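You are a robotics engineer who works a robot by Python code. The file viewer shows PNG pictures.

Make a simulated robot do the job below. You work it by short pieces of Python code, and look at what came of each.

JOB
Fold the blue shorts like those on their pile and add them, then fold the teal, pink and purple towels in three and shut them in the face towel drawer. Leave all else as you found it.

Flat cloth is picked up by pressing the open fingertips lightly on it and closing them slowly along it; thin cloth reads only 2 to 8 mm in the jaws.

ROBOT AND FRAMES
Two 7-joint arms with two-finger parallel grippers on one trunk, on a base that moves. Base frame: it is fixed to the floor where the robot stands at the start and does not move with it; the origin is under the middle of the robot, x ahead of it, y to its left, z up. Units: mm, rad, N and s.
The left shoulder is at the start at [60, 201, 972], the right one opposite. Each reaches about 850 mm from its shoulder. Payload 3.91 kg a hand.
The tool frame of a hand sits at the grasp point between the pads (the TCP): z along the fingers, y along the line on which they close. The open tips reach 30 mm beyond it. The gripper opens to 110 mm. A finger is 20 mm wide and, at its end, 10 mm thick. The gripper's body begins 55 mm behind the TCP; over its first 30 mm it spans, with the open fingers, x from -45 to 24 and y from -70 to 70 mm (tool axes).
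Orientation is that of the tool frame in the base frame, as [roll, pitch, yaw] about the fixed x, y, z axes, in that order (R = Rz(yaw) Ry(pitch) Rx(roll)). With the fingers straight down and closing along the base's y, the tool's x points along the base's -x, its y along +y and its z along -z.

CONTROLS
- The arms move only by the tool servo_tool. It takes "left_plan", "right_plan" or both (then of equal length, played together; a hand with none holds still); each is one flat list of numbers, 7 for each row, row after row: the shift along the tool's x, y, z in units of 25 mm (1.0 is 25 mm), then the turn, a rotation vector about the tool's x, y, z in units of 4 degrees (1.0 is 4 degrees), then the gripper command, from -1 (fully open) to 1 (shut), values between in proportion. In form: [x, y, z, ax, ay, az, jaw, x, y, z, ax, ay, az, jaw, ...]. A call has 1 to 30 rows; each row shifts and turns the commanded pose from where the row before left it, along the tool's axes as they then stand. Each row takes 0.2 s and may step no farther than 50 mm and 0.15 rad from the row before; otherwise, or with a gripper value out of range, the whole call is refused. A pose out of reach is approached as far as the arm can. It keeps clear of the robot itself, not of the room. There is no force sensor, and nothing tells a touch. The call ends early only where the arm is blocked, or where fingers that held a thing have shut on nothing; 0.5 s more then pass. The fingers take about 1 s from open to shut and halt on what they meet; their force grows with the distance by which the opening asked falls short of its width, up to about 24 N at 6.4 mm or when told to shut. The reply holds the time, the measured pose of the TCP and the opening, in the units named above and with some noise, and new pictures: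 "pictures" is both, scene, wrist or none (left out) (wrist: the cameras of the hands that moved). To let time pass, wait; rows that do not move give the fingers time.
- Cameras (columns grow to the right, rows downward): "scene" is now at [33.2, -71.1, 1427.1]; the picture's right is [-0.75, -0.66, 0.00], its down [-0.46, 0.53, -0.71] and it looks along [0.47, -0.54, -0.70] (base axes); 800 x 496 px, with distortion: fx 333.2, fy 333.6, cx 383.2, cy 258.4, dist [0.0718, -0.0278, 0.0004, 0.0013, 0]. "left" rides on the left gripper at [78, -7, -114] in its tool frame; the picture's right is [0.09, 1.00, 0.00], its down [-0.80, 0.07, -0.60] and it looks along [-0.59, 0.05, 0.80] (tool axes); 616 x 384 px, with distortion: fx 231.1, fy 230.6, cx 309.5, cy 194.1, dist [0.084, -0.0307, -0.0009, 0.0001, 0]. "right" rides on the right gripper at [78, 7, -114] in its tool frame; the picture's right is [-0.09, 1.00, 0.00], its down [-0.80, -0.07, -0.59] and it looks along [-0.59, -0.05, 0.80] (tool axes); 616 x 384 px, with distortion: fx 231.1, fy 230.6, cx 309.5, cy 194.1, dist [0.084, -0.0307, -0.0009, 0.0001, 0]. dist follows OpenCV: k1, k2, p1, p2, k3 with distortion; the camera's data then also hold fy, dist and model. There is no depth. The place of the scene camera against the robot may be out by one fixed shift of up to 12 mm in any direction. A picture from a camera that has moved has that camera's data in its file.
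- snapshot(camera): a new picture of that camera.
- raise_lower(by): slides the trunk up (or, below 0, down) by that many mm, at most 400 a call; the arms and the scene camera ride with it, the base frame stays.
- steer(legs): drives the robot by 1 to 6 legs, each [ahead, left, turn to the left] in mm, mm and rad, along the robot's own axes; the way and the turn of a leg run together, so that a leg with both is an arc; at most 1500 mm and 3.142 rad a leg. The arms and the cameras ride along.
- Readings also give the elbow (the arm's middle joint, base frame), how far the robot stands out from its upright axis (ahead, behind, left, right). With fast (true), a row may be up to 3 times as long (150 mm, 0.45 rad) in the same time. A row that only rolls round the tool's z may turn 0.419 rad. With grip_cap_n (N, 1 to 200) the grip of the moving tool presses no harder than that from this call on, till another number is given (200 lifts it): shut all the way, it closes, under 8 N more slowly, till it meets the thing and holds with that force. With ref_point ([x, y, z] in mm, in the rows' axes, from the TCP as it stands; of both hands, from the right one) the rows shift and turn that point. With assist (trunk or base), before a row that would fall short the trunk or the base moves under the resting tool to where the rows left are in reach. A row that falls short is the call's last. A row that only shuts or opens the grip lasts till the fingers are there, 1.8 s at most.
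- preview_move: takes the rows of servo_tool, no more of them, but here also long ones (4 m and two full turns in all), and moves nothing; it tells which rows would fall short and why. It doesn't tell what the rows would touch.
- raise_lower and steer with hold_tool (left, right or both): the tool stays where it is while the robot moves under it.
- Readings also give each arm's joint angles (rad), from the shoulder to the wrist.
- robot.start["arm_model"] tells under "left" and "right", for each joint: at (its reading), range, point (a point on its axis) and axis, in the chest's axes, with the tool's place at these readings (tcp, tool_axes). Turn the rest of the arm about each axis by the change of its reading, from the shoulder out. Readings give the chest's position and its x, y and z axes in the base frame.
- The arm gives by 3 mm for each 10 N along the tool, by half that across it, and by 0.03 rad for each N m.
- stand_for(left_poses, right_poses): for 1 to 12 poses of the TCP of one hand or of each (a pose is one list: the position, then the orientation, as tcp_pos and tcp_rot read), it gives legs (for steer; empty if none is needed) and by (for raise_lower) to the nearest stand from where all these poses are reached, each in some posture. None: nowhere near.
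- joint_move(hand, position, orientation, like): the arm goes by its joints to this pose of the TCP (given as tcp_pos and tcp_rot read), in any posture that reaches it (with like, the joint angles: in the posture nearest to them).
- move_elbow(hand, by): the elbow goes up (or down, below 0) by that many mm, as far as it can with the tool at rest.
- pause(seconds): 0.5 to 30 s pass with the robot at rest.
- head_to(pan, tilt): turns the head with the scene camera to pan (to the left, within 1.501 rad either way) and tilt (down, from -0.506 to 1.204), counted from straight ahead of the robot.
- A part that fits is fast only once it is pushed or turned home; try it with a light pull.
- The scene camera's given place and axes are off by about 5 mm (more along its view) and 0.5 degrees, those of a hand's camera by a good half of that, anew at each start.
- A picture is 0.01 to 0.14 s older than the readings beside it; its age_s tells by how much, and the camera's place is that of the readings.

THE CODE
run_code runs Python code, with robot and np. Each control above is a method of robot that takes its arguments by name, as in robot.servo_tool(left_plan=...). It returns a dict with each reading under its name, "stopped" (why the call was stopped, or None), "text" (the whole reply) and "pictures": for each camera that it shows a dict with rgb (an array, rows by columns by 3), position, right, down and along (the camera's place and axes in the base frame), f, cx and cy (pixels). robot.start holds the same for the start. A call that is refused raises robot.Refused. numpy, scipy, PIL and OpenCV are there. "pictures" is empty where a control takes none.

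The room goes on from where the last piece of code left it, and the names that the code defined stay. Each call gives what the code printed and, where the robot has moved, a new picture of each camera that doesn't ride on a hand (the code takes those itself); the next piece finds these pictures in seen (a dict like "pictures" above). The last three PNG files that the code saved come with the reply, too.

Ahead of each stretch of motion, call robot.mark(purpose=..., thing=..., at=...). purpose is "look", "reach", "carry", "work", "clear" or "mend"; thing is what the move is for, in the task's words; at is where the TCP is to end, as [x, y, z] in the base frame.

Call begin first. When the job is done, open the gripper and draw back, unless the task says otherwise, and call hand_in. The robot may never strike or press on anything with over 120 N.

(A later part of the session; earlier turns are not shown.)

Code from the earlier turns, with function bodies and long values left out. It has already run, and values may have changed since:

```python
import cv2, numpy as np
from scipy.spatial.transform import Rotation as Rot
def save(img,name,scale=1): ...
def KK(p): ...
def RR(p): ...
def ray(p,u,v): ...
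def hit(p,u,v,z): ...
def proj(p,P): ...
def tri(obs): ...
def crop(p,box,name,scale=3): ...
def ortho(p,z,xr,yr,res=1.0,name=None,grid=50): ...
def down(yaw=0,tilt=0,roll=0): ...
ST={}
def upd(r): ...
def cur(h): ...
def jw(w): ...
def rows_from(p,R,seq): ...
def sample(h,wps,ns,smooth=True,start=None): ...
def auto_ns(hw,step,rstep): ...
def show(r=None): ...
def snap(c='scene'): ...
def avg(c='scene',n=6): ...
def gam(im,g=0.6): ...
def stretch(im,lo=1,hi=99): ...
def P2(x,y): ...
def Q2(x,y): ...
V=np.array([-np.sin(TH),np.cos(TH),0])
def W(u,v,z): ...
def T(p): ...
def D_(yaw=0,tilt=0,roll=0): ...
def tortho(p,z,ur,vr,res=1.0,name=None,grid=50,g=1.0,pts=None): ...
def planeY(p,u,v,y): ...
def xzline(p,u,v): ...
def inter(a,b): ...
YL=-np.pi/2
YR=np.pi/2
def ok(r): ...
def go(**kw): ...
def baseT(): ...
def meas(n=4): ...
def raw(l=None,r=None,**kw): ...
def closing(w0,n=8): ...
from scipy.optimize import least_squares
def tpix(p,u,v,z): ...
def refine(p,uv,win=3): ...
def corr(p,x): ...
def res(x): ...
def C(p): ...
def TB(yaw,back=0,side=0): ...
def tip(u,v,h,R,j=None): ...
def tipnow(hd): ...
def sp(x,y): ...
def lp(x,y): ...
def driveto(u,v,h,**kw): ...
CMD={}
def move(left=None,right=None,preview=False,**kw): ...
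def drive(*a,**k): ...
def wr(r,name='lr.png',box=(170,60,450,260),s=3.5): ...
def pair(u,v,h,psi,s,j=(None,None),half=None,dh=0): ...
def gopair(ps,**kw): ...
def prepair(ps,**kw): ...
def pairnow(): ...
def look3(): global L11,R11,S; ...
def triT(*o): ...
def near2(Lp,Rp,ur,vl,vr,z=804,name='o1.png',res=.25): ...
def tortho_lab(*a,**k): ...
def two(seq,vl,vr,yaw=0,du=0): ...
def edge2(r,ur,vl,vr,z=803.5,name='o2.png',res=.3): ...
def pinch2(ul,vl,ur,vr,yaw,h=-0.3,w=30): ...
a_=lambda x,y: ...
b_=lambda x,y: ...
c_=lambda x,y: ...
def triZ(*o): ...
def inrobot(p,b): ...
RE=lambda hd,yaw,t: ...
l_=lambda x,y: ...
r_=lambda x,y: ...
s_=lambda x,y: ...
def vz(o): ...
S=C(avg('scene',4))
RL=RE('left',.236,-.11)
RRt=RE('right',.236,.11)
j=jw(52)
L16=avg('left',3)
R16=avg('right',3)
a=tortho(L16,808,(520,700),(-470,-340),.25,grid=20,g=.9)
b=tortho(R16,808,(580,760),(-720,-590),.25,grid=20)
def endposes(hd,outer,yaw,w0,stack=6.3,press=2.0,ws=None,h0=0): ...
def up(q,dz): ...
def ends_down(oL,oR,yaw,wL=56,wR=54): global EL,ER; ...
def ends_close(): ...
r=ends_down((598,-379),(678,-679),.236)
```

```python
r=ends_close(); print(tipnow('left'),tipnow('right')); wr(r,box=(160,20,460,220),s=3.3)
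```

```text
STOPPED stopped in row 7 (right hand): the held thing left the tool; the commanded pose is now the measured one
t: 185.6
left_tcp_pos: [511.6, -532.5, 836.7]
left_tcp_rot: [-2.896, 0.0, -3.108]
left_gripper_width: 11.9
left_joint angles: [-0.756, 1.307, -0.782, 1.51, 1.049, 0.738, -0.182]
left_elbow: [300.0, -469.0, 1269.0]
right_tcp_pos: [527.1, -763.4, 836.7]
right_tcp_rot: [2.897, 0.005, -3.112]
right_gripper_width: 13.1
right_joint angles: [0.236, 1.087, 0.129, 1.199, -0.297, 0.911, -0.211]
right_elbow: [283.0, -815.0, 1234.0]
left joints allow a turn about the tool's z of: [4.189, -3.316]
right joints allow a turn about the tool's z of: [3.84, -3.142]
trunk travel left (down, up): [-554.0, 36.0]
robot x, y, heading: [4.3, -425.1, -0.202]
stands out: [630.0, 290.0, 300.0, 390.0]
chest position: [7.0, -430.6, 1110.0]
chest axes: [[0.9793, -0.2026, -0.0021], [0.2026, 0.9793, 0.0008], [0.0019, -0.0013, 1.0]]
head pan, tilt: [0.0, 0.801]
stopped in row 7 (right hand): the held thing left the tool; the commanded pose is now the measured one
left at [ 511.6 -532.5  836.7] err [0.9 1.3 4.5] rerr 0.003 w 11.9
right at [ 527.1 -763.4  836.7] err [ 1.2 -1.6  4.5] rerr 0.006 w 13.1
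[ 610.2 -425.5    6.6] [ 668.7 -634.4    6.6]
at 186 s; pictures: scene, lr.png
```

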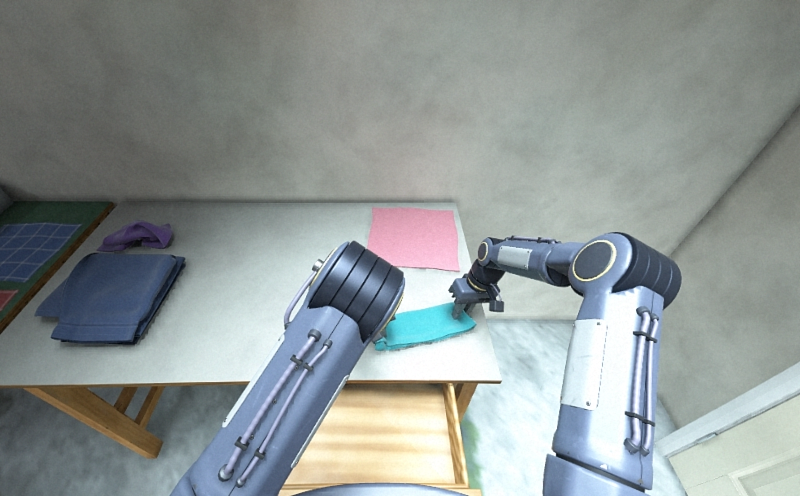

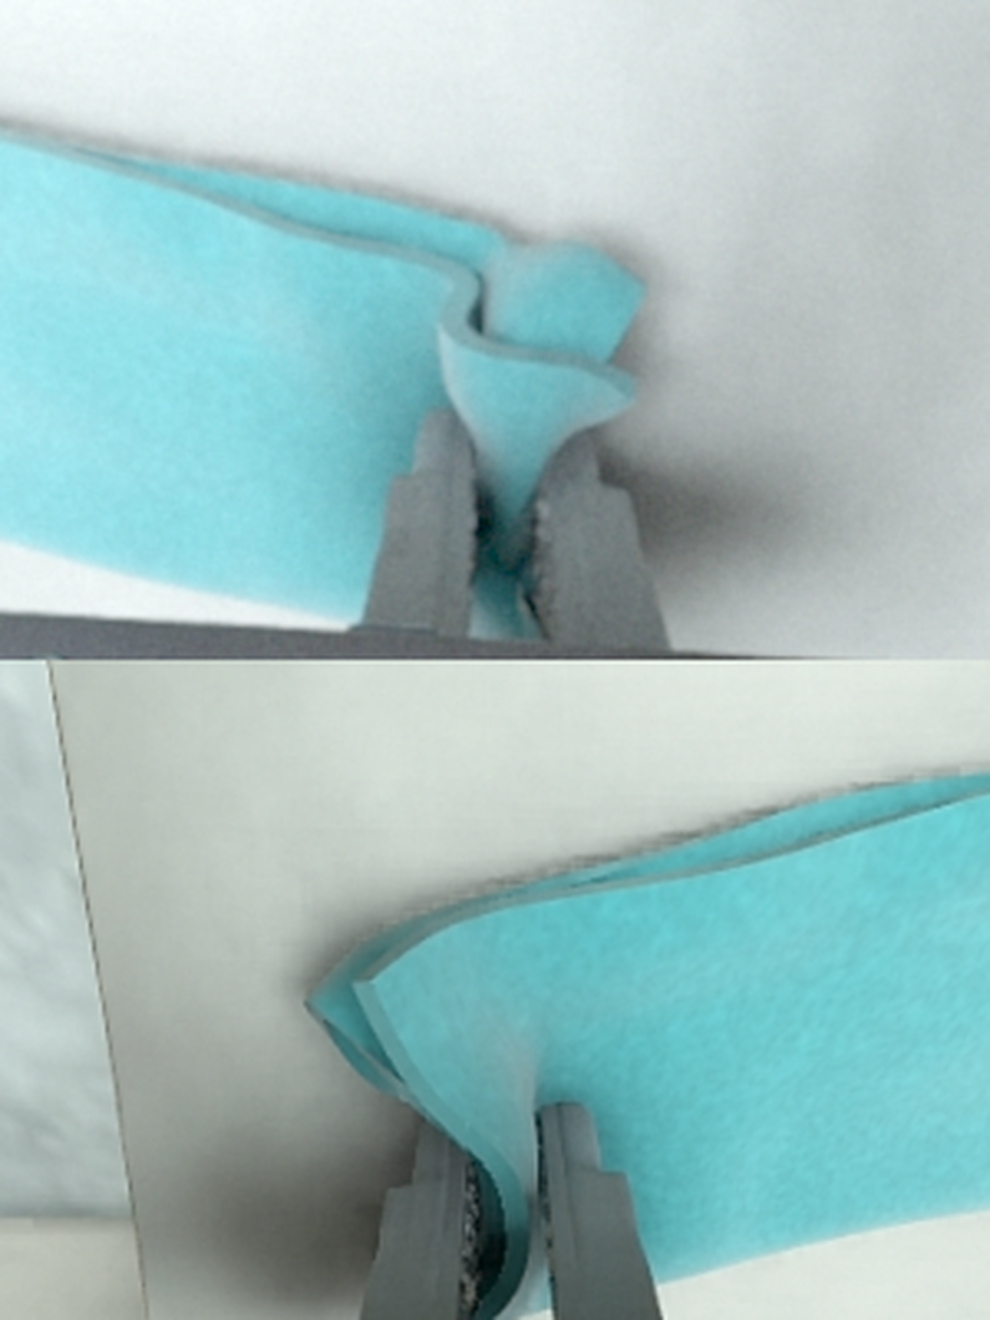

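```python
CMD.clear()
r=raw([[0,0,0,0,0,0,1]],[[0,0,0,0,0,0,1]],pictures='wrist'); wr(r,box=(160,20,460,220),s=3.3,name='a.png')
def strip(u,v,h,yaw,half,t,j=None,back=0):
    o=np.array([-np.sin(yaw),np.cos(yaw)])*half; B=Rot.from_rotvec(V*back)
    return tip(u+o[0],v+o[1],h,B*RE('left',yaw,-t),j),tip(u-o[0],v-o[1],h,B*RE('right',yaw,t),j)
def gostrip(ps,**kw):
    q=[strip(*p) for p in ps]; return go(left=[a for a,b in q],right=[b for a,b in q],**kw)
def stripnow():
    a,b=tipnow('left'),tipnow('right'); d=a-b; return np.round([(a[0]+b[0])/2,(a[1]+b[1])/2,(a[2]+b[2])/2,np.arctan2(-d[0],d[1]),np.linalg.norm(d)/2],3)
s0=stripnow(); print(s0)
if min(ST['left_gripper_width'],ST['right_gripper_width'])>4:
    robot.mark(purpose="carry", thing="folded teal towel, into the drawer", at=list(map(float,W(400,-270,715))))
    r=gostrip([(s0[0],s0[1],25,s0[3],s0[4],.22),(600,-500,70,.18,s0[4],.15)],ns=[2,3],pictures='both')
    wr(r,box=(60,0,560,220),s=2.4)
```

```text
L [ 608.4 -418.7  837.2] 11.7 R [ 670.4 -641.3  836.8] 8.7 t 186.8
[ 6.39450e+02 -5.30000e+02  6.90000e+00  2.75000e-01  1.08255e+02]
preview 5 : every row is in reach
left at [ 489.  -498.1  898.4] err [-0.5 -0.1 -2.3] rerr 0.005 w 11.1
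right at [ 483.4 -723.4  899.7] err [-0.9  0.  -1. ] rerr 0.008 w 8.5
at 189 s; pictures: scene, a.png, lr.png
```

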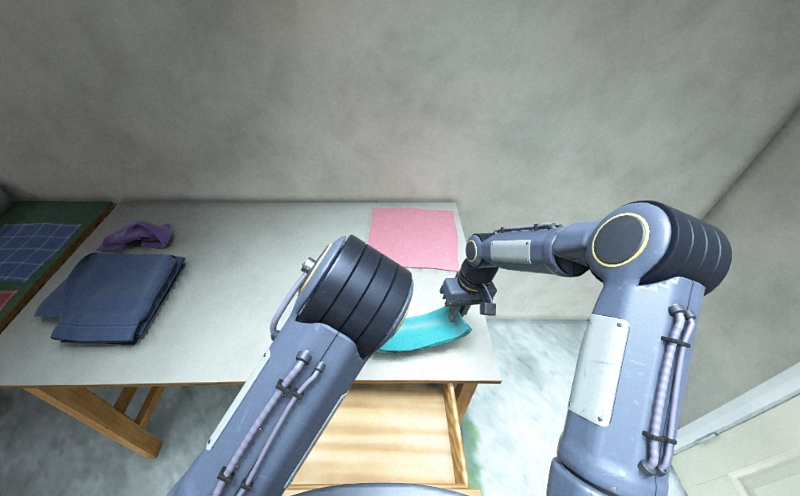

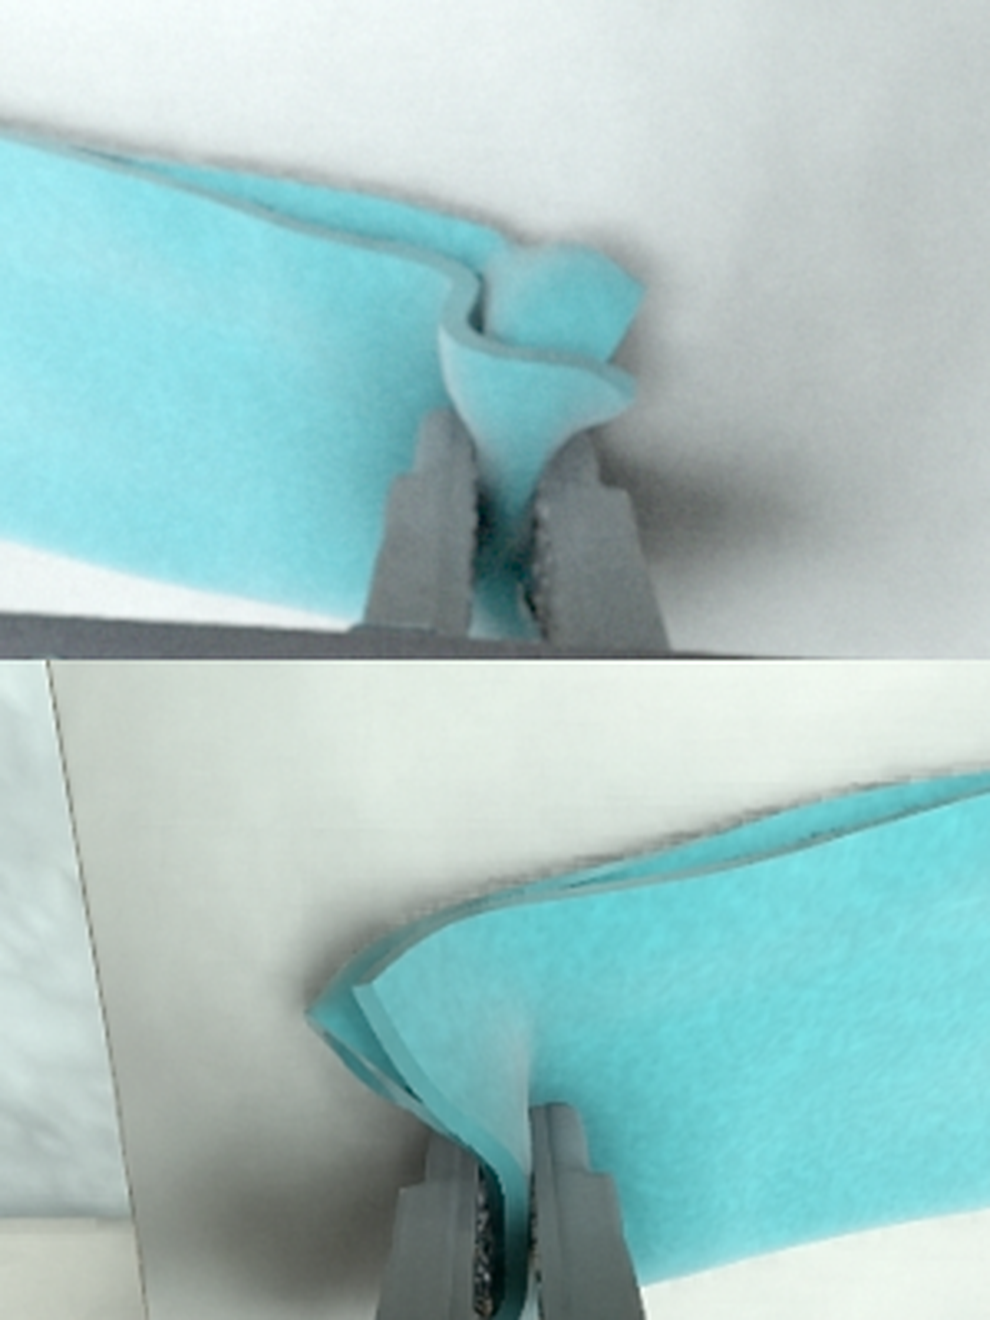

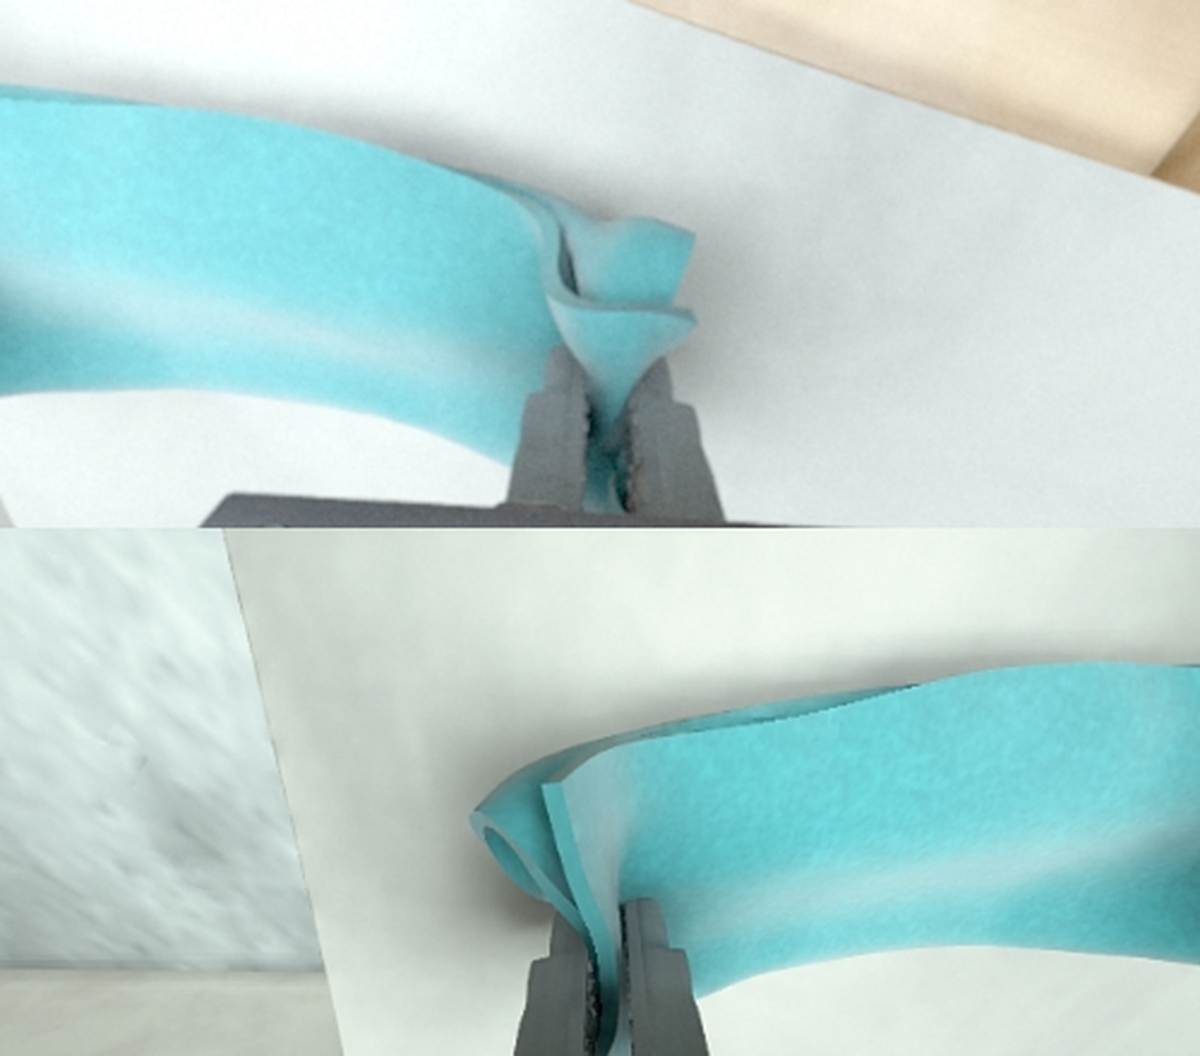

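```python
hf=float(s0[4])
r=gostrip([(480,-405,62,.05,hf,.08),(410,-379,15,0,hf,.05),(400,-379,-50,0,hf,.05),(400,-379,-108,0,hf,.05)],step=28,pictures='both')
print(stripnow()); show()
L17=avg('left',3);R17=avg('right',3)
save(np.vstack([gam(L17['rgb'],.9),R17['rgb']]),'lr.png',1.6)
```

```text
preview 16 : every row is in reach
left at [ 338.2 -343.5  720.7] err [ 0.7  0.9 -2.3] rerr 0.002 w 11.1
right at [ 292.5 -559.4  720.7] err [-0.7 -0.  -2.3] rerr 0.008 w 8.3
[ 3.99950e+02 -3.78600e+02 -1.10300e+02 -5.00000e-03  1.08801e+02]
left [ 338.2 -343.5  720.7] rot [-3.091  0.     2.937] w 11.1 elb [427.0, -244.0, 1212.0] q [0.086, 1.216, -0.017, 2.147, 0.86, -0.377, -0.92]
right [ 292.5 -559.4  720.7] rot [3.091 0.004 2.946] w 8.3 elb [326.0, -555.0, 1236.0] q [-0.564, 1.368, -0.332, 2.077, -0.349, -0.166, 0.805]
base [4.3, -425.1, -0.202] trunk [-554.0, 36.0] out [440.0, 290.0, 330.0, 300.0] t 192.3
at 192 s; pictures: scene, lr.png
```

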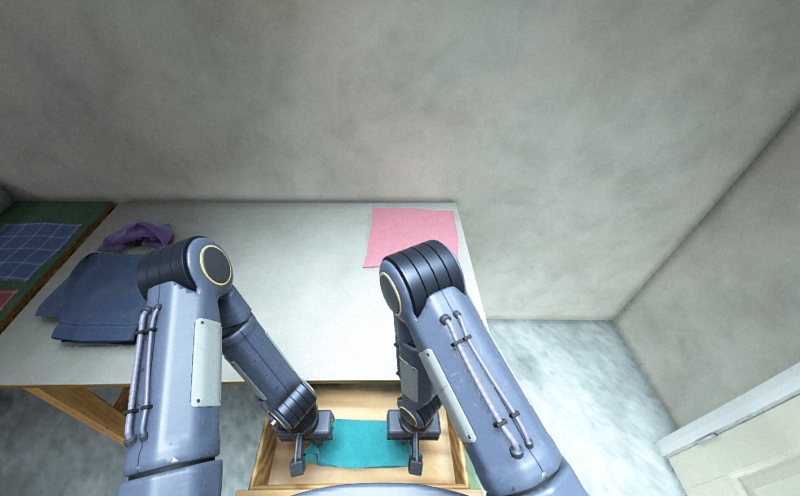

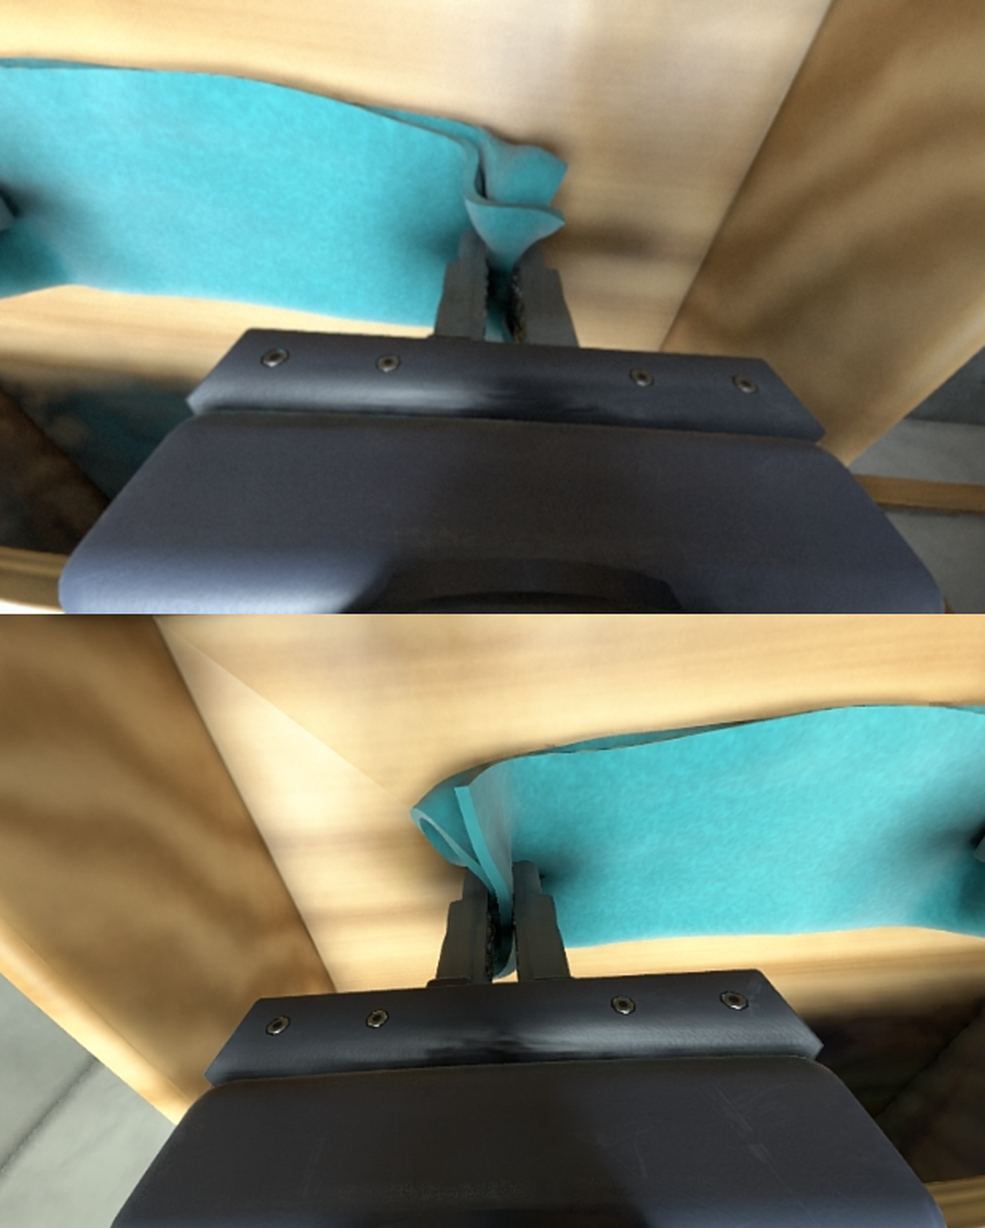

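```python
l2=lambda x,y:(L17,x/1.6-.5,y/1.6-.5); r2=lambda x,y:(R17,x/1.6-.5,(y-614.4)/1.6-.5)
print('left floor edge',inter(vz(l2(748,170)),vz(r_(900,950))),inter(vz(l2(748,170)),vz(l_(640,314))))
print('right floor edge',inter(vz(r2(250,810)),vz(l_(255,270))))
print('left wall top',inter(vz(l2(915,400)),vz(r_(950,1048))),'right wall top',inter(vz(r2(90,1020)),vz(l_(180,270))))
```

```text
left floor edge [-244.68431711  793.5923456 ] [-794.17055622 1718.91588574]
right floor edge [  91.30807414 1786.8737773 ]
left wall top [-482.38654527  974.53680285] right wall top [-406.44469206  890.0086199 ]
at 192 s; pictures: none, as the robot has not moved
```

```python
def atv(o,v):
    p,d=vz(o); return p[1]+d[1]*(v-p[0])/d[0]
for v in(-166,-170,-174): print(v,atv(l2(748,170),v),atv(l2(915,400),v))
for v in(-585,-589,-593): print(v,atv(r2(250,810),v),atv(r2(90,1020),v))
print(triZ(l2(10,205),r2(540,868)))
S=C(avg('scene',3)); save(np.ascontiguousarray(S['rgb'][370:496,230:500]),'a.png',5)
```

```text
-166 661.0895717606272 766.4763455218784
-170 667.8254896001987 769.106804502424
-174 674.56140743977 771.7372634829695
-585 676.954034152253 770.7243828025995
-589 670.389453390356 768.0521746566379
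-593 663.8248726284589 765.3799665106765
(array([ 399.3, -468.2,  690.3]), [array([-0. , -0.7]), array([0.1, 0.6])])
at 192 s; pictures: a.png
```

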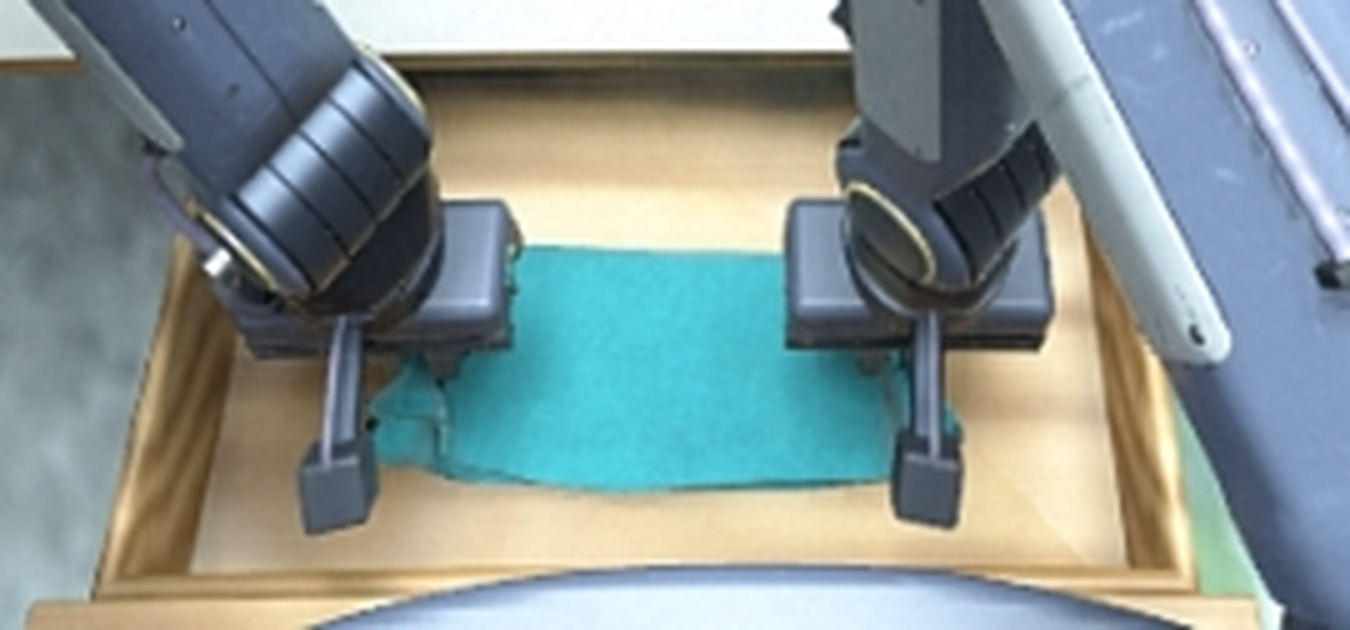

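```python
CMD.clear()
robot.mark(purpose="clear", thing="teal towel in the drawer", at=list(map(float,W(400,-250,760))))
r=gostrip([(400,-379,-118,0,hf+1,0.0),(400,-379,-115,0,hf+20,-.12,jw(48))],ns=[2,4],pictures='wrist')
print(stripnow()); wr(r,box=(110,20,510,220),s=3)
```

```text
preview 6 : every row is in reach
left at [ 340.4 -330.6  716.4] err [-0.1 -0.8  0.6] rerr 0.005 w 47.9
right at [ 290.4 -574.1  716.8] err [ 0.2 -0.1  1. ] rerr 0.005 w 47.8
[ 400.05 -379.5  -114.2     0.    127.8 ]
at 194 s; pictures: scene, lr.png
```

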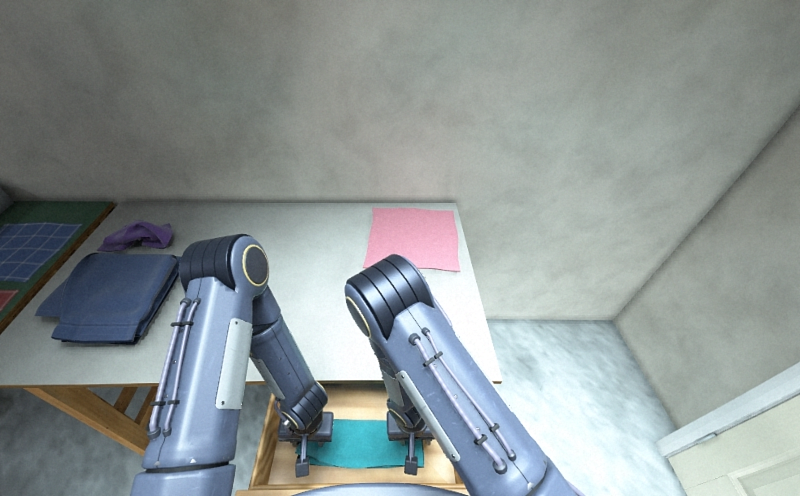

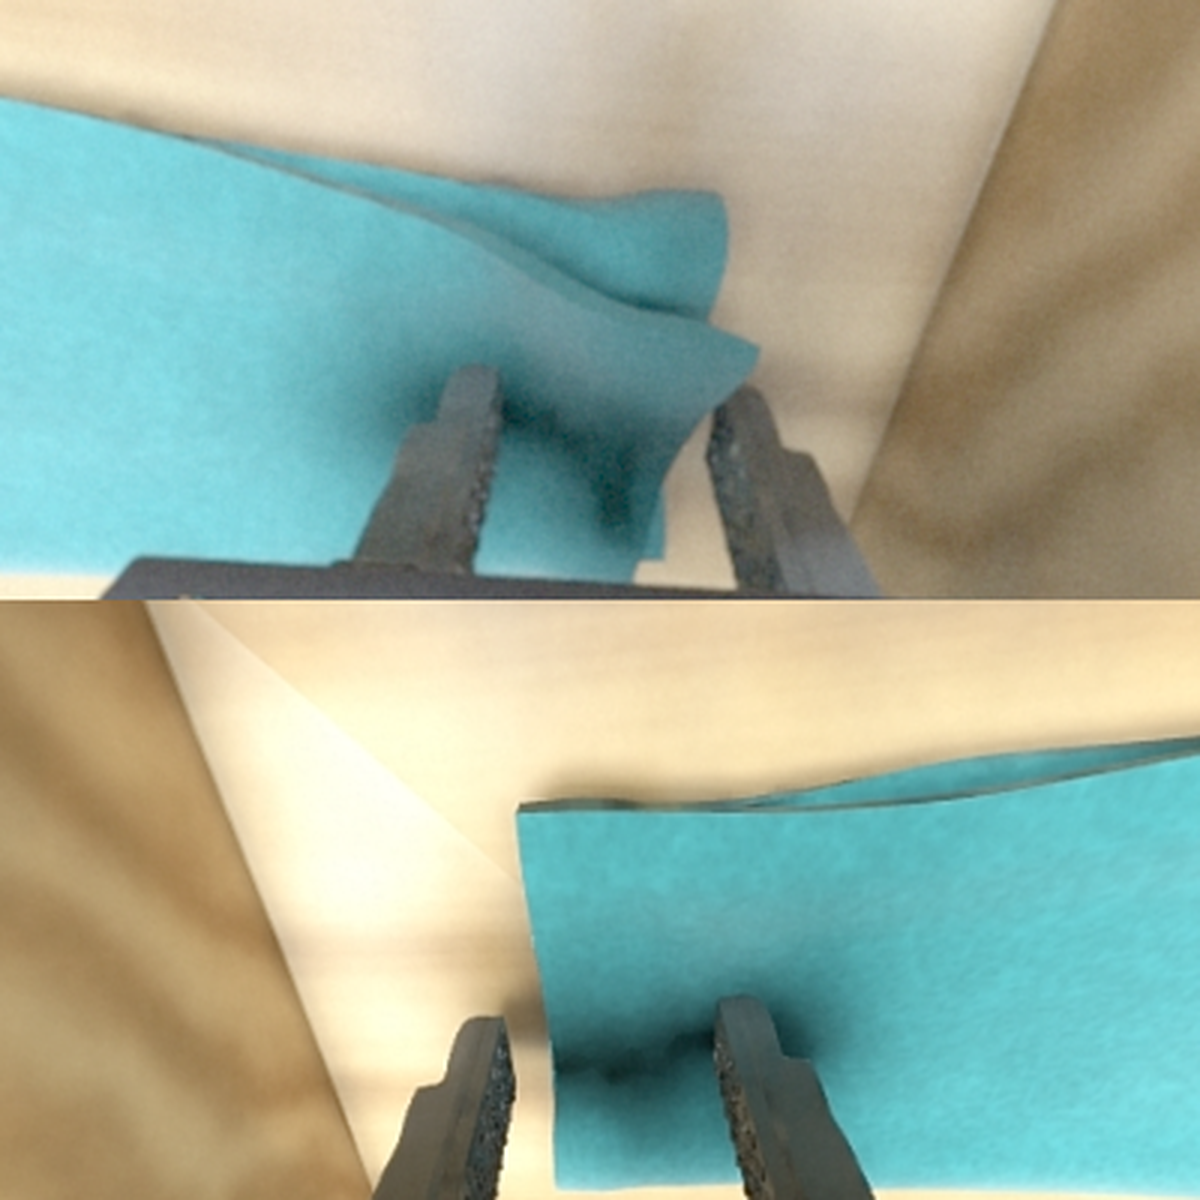

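```python
a,b=strip(400,-379,-45,0,hf+18,-.08)
r=go(left=[a,tip(450,-290,30,TB(-.35),jw(40))],right=[b,tip(450,-520,30,TB(.35),jw(40))],step=30,pictures='wrist')
save(np.vstack([gam(r['pictures']['left']['rgb'],.9),r['pictures']['right']['rgb']]),'lr.png',1.6)
robot.mark(purpose="reach", thing="pink towel, near edge", at=list(map(float,W(880,-402,832))))
r=go(left=[tip(560,-335,60,TB(YL-.06),jw(30)),tip(715,-345,45,TB(YL-.06),jw(30))],right=[tip(550,-560,60,TB(YR-.06),jw(30)),tip(702,-573,45,TB(YR-.06),jw(30))],pictures='scene')
S=C(avg('scene',4)); save(np.ascontiguousarray(S['rgb'][370:496,230:500]),'a.png',5); tortho(S,682,(280,520),(-600,-160),0.4,'o1.png');
```

```text
preview 7 : every row is in reach
left at [ 382.2 -374.7  860.9] err [-0.1  0.1 -0.1] rerr 0.003 w 41.8
right at [ 336.3 -601.   861. ] err [ 0.4 -1.   0. ] rerr 0.010 w 41.5
preview 16 : left hand would fall short: row 8, 9, 10, 11, 12, 13, 14, 15, 16 (row 8: joint 7 at its end (1 is at the shoulder); short by 11.0 mm and 0.105 rad; another posture of the arm reaches the last pose; with assist the robot looks for a place from which the rows are in reach)
Traceback (most recent call last):
  File "code81", line 5, in <module>
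    r=go(left=[tip(560,-335,60,TB(YL-.06),jw(30)),tip(715,-345,45,TB(YL-.06),jw(30))],right=[tip(550,-560,60,TB(YR-.06),jw(30)),tip(702,-573,45,TB(YR-.06),jw(30))],pictures='scene')
  File "code14", line 5, in go
    if not ok(r): raise RuntimeError('not in reach')
                  ^^^^^^^^^^^^^^^^^^^^^^^^^^^^^^^^^^
RuntimeError: not in reach
at 196 s; pictures: scene, lr.png
```

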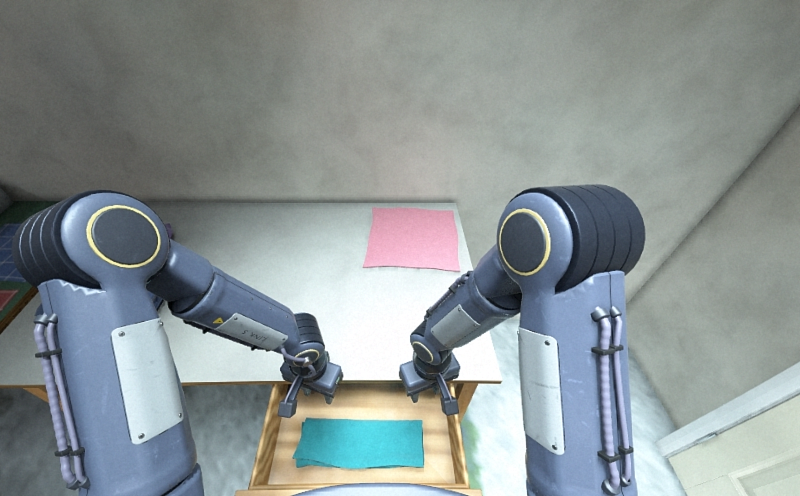

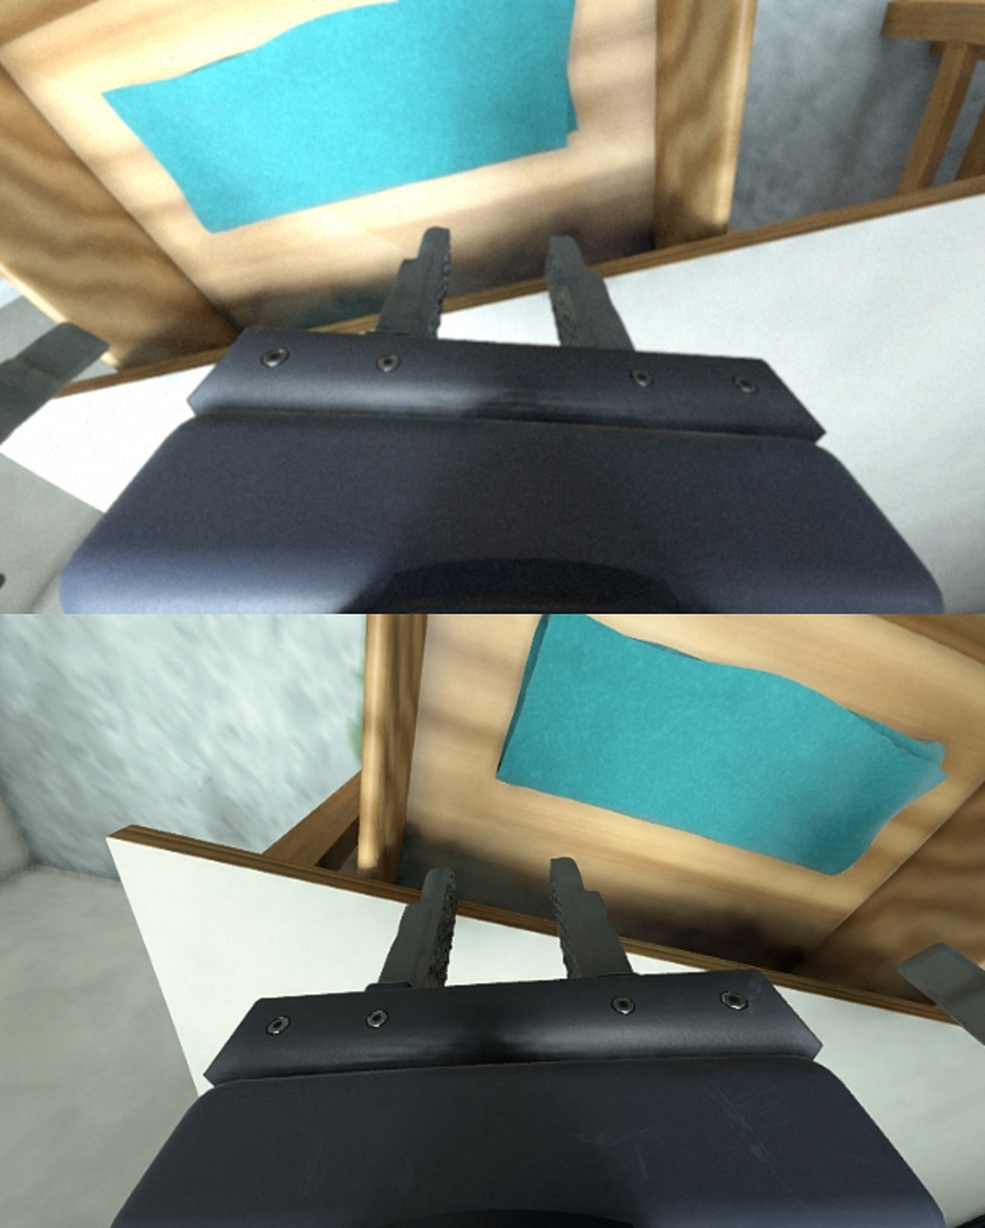

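```python
show()
AM=robot.start['arm_model']
def fk(hd,q):
    m=AM[hd]; R=Rot.identity(); t=np.zeros(3); pts=[]
    for i in range(7):
        pt=np.array(m['point'][i]); ax=np.array(m['axis'][i]); Ri=Rot.from_rotvec(ax*(q[i]-m['at'][i]))
        pts.append(R.apply(pt)+t)
        t=R.apply(pt-Ri.apply(pt))+t; R=R*Ri
    return R.apply(m['tcp'])+t, R*Rot.from_matrix(np.array(m['tool_axes']).T), np.array(pts)
def chest(): return np.array(ST['chest position']),Rot.from_matrix(np.array(ST['chest axes']).T).inv() if False else Rot.from_euler('z',ST['robot x, y, heading'][2])
c,Rc=chest()
for hd in('left','right'):
    p,R,pts=fk(hd,ST[hd+'_joint angles']); print(Rc.apply(p)+c,cur(hd)[0],(Rc*R*cur(hd)[1].inv()).magnitude(),Rc.apply(pts[3])+c)
def ik(hd,p,R,q0,w=0.02):
    c,Rc=chest(); pl=Rc.inv().apply(p-c); Rl=Rc.inv()*R; lim=np.array(AM[hd]['range'])
    f=lambda q:(lambda a:np.concatenate([(a[0]-pl)/100,(a[1]*Rl.inv()).as_rotvec(),w*(q-q0)]))(fk(hd,q))
    s=least_squares(f,np.clip(q0,lim[:,0]+.01,lim[:,1]-.01),bounds=(lim[:,0],lim[:,1])); return np.round(s.x,2),np.round(np.abs(s.fun[:6]).max(),3)
t=tip(600,-335,110,TB(YL-.06))
print(ik('left',t[0],t[1],np.array([-0.1,.8,.1,1.7,-.5,.8,-1.0])),ik('left',t[0],t[1],np.array(ST['left_joint angles'])))
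```

```text
left [ 382.2 -374.7  860.9] rot [3.141e+00 2.000e-03 2.587e+00] w 41.8 elb [352.0, -226.0, 1340.0] q [-0.065, 0.785, 0.129, 2.157, 2.068, -0.503, -2.307]
right [ 336.3 -601.   861. ] rot [-3.133e+00 -2.000e-03 -3.000e+00] w 41.5 elb [249.0, -658.0, 1361.0] q [-0.459, 0.838, -0.225, 2.124, -0.546, 0.344, 0.48]
base [4.3, -425.1, -0.202] trunk [-554.0, 36.0] out [420.0, 290.0, 340.0, 300.0] t 196.4
[ 382.17115269 -373.33318078  862.78975954] [ 382.2 -374.7  860.9] 0.00530077155706516 [ 351.72366096 -224.48259443 1340.68265332]
[ 336.64277965 -599.38317064  862.54707156] [ 336.3 -601.   861. ] 0.004702159061663074 [ 249.84373464 -655.95954421 1361.60167347]
(array([-0.2 ,  0.86,  0.1 ,  1.55, -0.53,  0.91, -0.99]), np.float64(0.0)) (array([ 0.  ,  0.81,  0.42,  1.93,  1.57, -0.72, -3.  ]), np.float64(0.452))
at 196 s; pictures: none, as the robot has not moved
```

```python
def jpath(hd,q1,n=11):
    c,Rc=chest(); q0=np.array(ST[hd+'_joint angles'])
    for s in np.linspace(0,1,n):
        p,R,pts=fk(hd,q0+(np.array(q1)-q0)*s); p=Rc.apply(p)+c;R=Rc*R
        P=[p+R.apply(x) for x in([0,25,30],[0,-25,30],[78,0,-114],[-45,70,-55],[-45,-70,-55],[24,70,-55],[24,-70,-55])]
        print(round(s,1),np.round(T(p)),'lowest',round(min(x[2] for x in P)),'dir',np.round(T(R.apply([0,0,1])),2))
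t=tip(690,-330,75,TB(YL-.06)); qL,e=ik('left',t[0],t[1],np.array([-0.1,.8,.1,1.5,-.5,.8,-1.0])); print(qL,e); jpath('left',qL)
```

```text
[-0.14  1.11  0.11  1.13 -0.51  1.05 -1.15] 0.0
0.0 [ 450. -289.  863.] lowest 833 dir [ 0.01 -0.   -1.  ]
0.1 [ 520. -321.  869.] lowest 839 dir [ 0.21 -0.13 -0.97]
0.2 [ 576. -357.  884.] lowest 856 dir [ 0.35 -0.28 -0.9 ]
0.3 [ 613. -393.  903.] lowest 877 dir [ 0.4  -0.42 -0.81]
0.4 [ 634. -423.  919.] lowest 895 dir [ 0.37 -0.55 -0.75]
0.5 [ 642. -443.  927.] lowest 905 dir [ 0.29 -0.62 -0.73]
0.6 [ 644. -450.  927.] lowest 904 dir [ 0.18 -0.63 -0.75]
0.7 [ 646. -441.  920.] lowest 895 dir [ 0.08 -0.57 -0.82]
0.8 [ 652. -417.  909.] lowest 882 dir [ 0.01 -0.44 -0.9 ]
0.9 [ 665. -379.  902.] lowest 873 dir [-0.02 -0.24 -0.97]
1.0 [ 687. -332.  904.] lowest 874 dir [-0.01 -0.   -1.  ]
at 196 s; pictures: none, as the robot has not moved
```

```python
r=driveto(228,-480,0.0)
S=C(avg('scene',3)); tortho(S,804,(780,1200),(-730,-330),0.5,'o1.png'); S_pink=S
t=tip(878,-402,60,TB(YL-.06)); qL,e=ik('left',t[0],t[1],np.array([-0.1,1.1,.1,1.1,-.5,1.0,-1.1])); print(qL,e); jpath('left',qL,6)
```

```text
base(T) [ 2.25092e+02 -4.87428e+02 -2.00000e-03] L [ 587.3 -356.7   30.3] R [ 587.3 -587.3   29.7]
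[-0.14  1.28  0.12  0.8  -0.5   1.18 -1.23] 0.0
0.0 [ 586. -355.  863.] lowest 833 dir [ 0.01 -0.   -1.  ]
0.2 [ 734. -435.  885.] lowest 857 dir [ 0.37 -0.31 -0.88]
0.4 [ 806. -506.  921.] lowest 899 dir [ 0.39 -0.59 -0.71]
0.6 [ 826. -533.  926.] lowest 904 dir [ 0.2  -0.67 -0.72]
0.8 [ 842. -496.  902.] lowest 875 dir [ 0.03 -0.46 -0.89]
1.0 [ 877. -404.  894.] lowest 864 dir [-0. -0. -1.]
at 198 s; pictures: scene, o1.png
```

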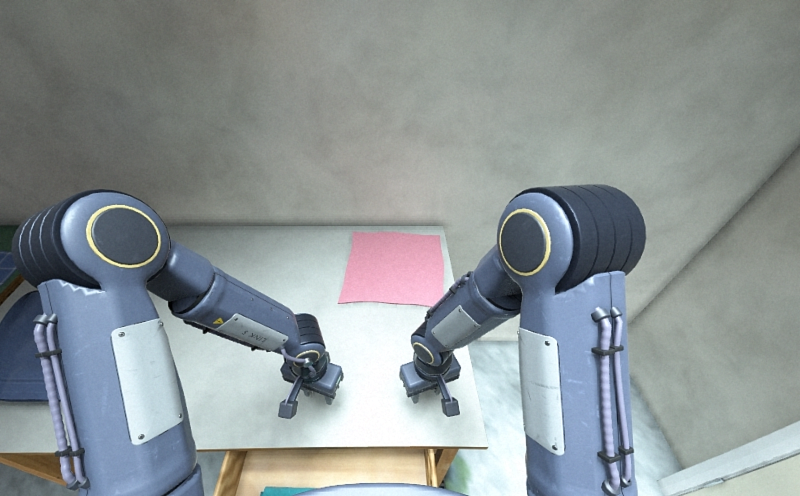

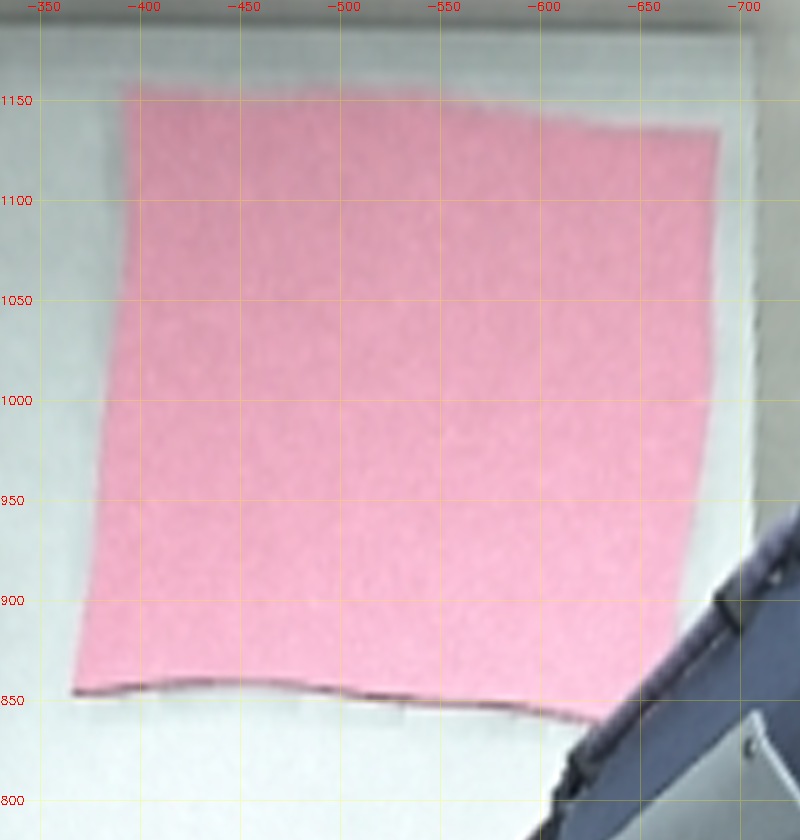

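```python
t=tip(880,-403,55,TB(YL-.07))
r=upd(robot.joint_move(hand='left',position=list(map(float,t[0])),orientation=list(map(float,t[1].as_euler('xyz'))),like=list(map(float,qL)))); CMD.clear()
print(r['stopped']); 
r=go(left=[tip(880,-403,45,TB(YL-.07),jw(30)),tip(880,-403,28,TB(YL-.07),jw(30))],right=[tip(820,-625,45,TB(YR-.07),jw(30)),tip(862,-631,28,TB(YR-.07),jw(30))],ns=[11,2],pictures='wrist'); show()
edge2(r,(800,920),-403,-631,z=805,res=.25)
```

```text
None
preview 13 : every row is in reach
left at [ 780.6 -572.2  858.6] err [-0.1 -0.1 -0.4] rerr 0.006 w 29.8
right at [ 717.1 -792.6  859.3] err [ 0.  -0.8  0.3] rerr 0.002 w 29.6
left [ 780.6 -572.2  858.6] rot [-3.138  0.005  1.299] w 29.8 elb [542.0, -414.0, 1200.0] q [-0.124, 1.33, 0.099, 0.789, -0.489, 1.129, -1.25]
right [ 717.1 -792.6  859.3] rot [ 3.14   0.    -1.843] w 29.6 elb [442.0, -848.0, 1214.0] q [0.044, 1.22, 0.244, 0.977, -0.668, 1.077, -1.1]
base [122.3, -522.8, -0.205] trunk [-554.0, 36.0] out [710.0, 290.0, 290.0, 330.0] t 206.2
at 206 s; pictures: scene, o2.png
```

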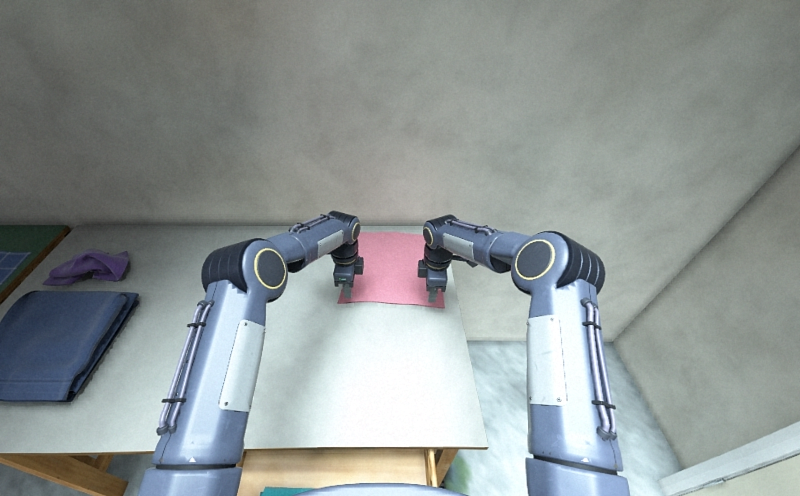

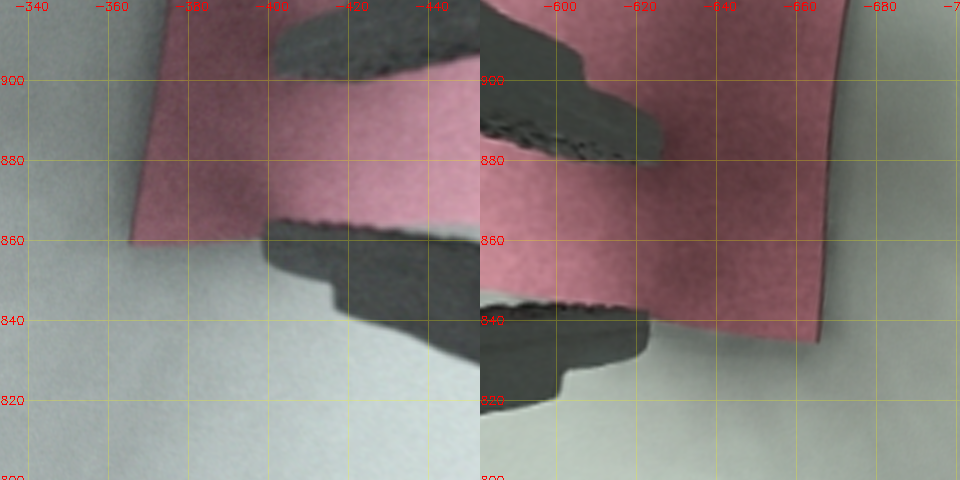

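```python
CMD.clear()
r=pinch2(884,-403,864,-631,-.07,h=0.2)
wr(r,box=(160,70,460,240),s=3.5)
```

```text
preview 4 : every row is in reach
pressed [ 884.4 -402.9    2.7] [ 864.3 -631.8    2.1]
L [ 885.1 -403.1  833.8] 4.2 R [ 865.  -631.5  833.6] 5.1 t 215.0
at 215 s; pictures: scene, lr.png
```

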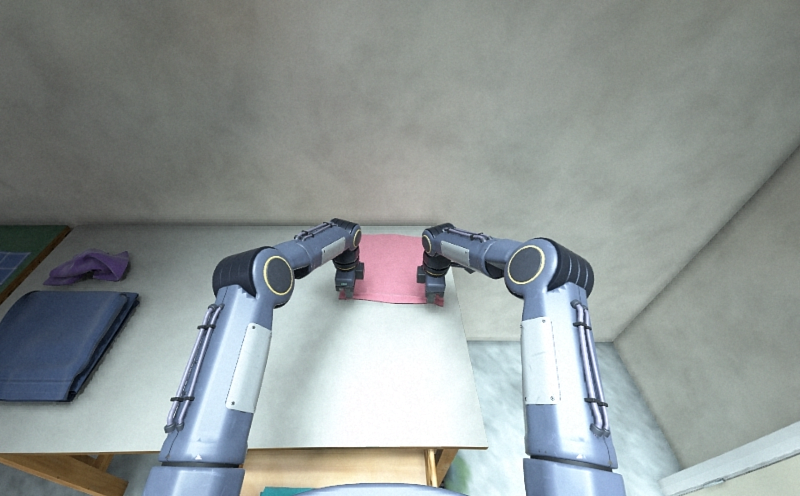

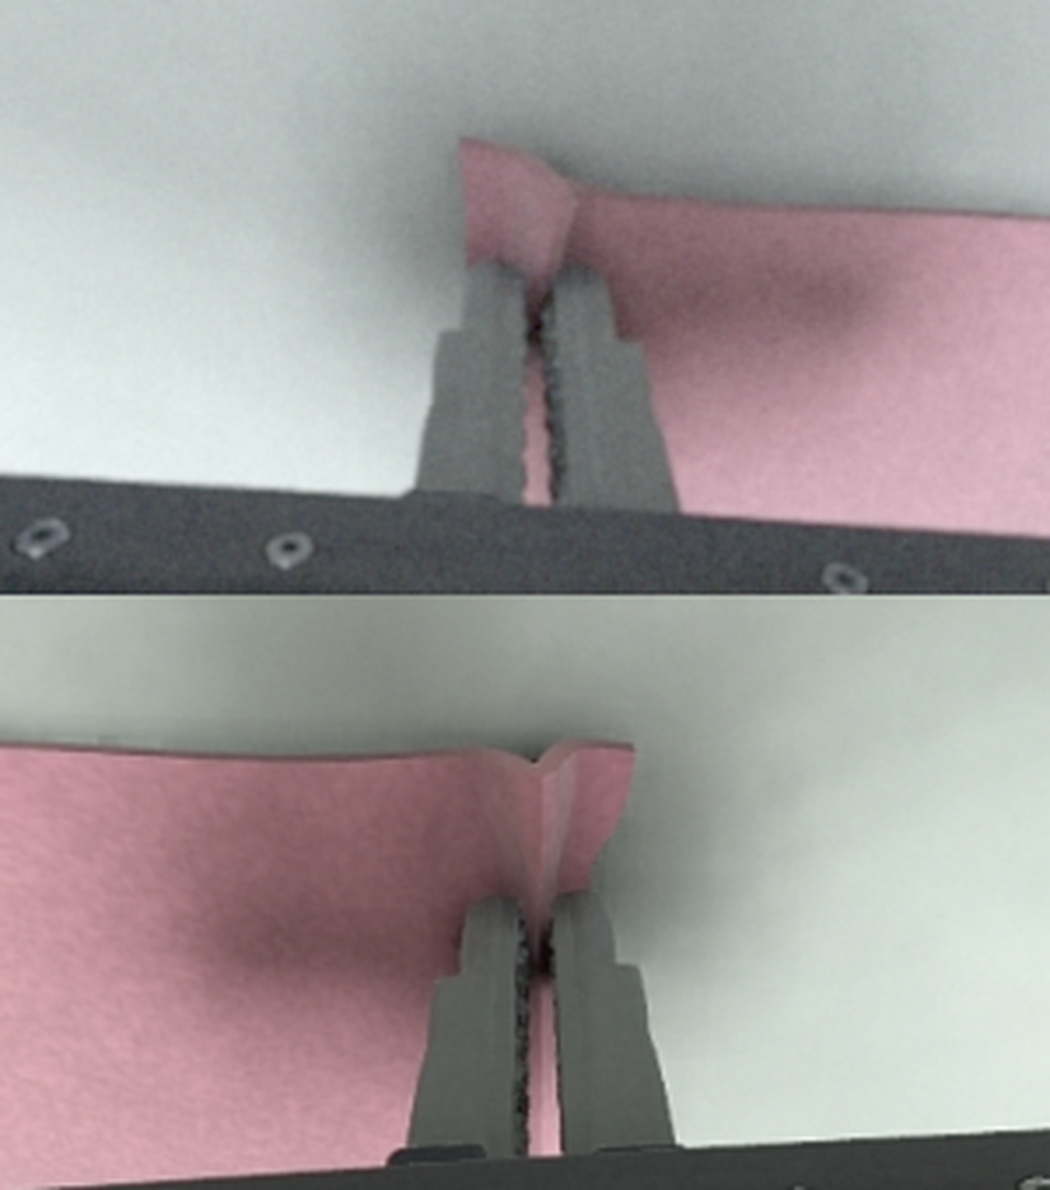

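```python
robot.mark(purpose="carry", thing="pink towel, to the table's front", at=list(map(float,W(508,-336,842))))
r=go(left=[tip(872,-402,13,TB(YL-.05))],right=[tip(856,-631,13,TB(YR-.05))],ns=[2])
r=driveto(92,-420,0.0)
a,b=tipnow('left'),tipnow('right'); vm=(a[1]+b[1])/2
r=go(left=[tip(650,vm+114.6,13,TB(YL)),tip(510,vm+114.6,13,TB(YL))],right=[tip(649,vm-114.6,13,TB(YR)),tip(509,vm-114.6,13,TB(YR))],step=25,pictures='both'); print(vm); show()
S=C(avg('scene',3)); tortho(S,804,(440,860),(-660,-240),0.45,'o1.png');
```

```text
preview 2 : every row is in reach
left at [ 773.2 -569.5  843.7] err [ 0.2  0.  -0.3] rerr 0.008 w 4.2
right at [ 711.3 -790.8  843.7] err [ 0.1 -0.2 -0.3] rerr 0.005 w 4.9
base(T) [ 9.14510e+01 -4.16515e+02 -1.00000e-03] L [ 737.2 -334.    12.9] R [ 722.1 -563.3   13. ]
preview 10 : every row is in reach
left at [ 432.8 -429.8  843.7] err [ 0.6  0.2 -0.3] rerr 0.005 w 4.2
right at [ 385.6 -654.1  844. ] err [0.6 0.2 0. ] rerr 0.004 w 4.9
-448.65
left [ 432.8 -429.8  843.7] rot [-3.138e+00 -2.000e-03  1.370e+00] w 4.2 elb [358.0, -307.0, 1327.0] q [-0.319, 0.937, -0.093, 1.901, -0.607, 0.476, -0.74]
right [ 385.6 -654.1  844. ] rot [-3.138e+00  2.000e-03 -1.773e+00] w 4.9 elb [264.0, -750.0, 1322.0] q [-0.059, 0.86, 0.042, 1.962, -0.866, 0.508, -0.681]
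base [5.6, -426.3, -0.204] trunk [-554.0, 36.0] out [470.0, 290.0, 290.0, 330.0] t 220.7
at 221 s; pictures: scene, o1.png
```

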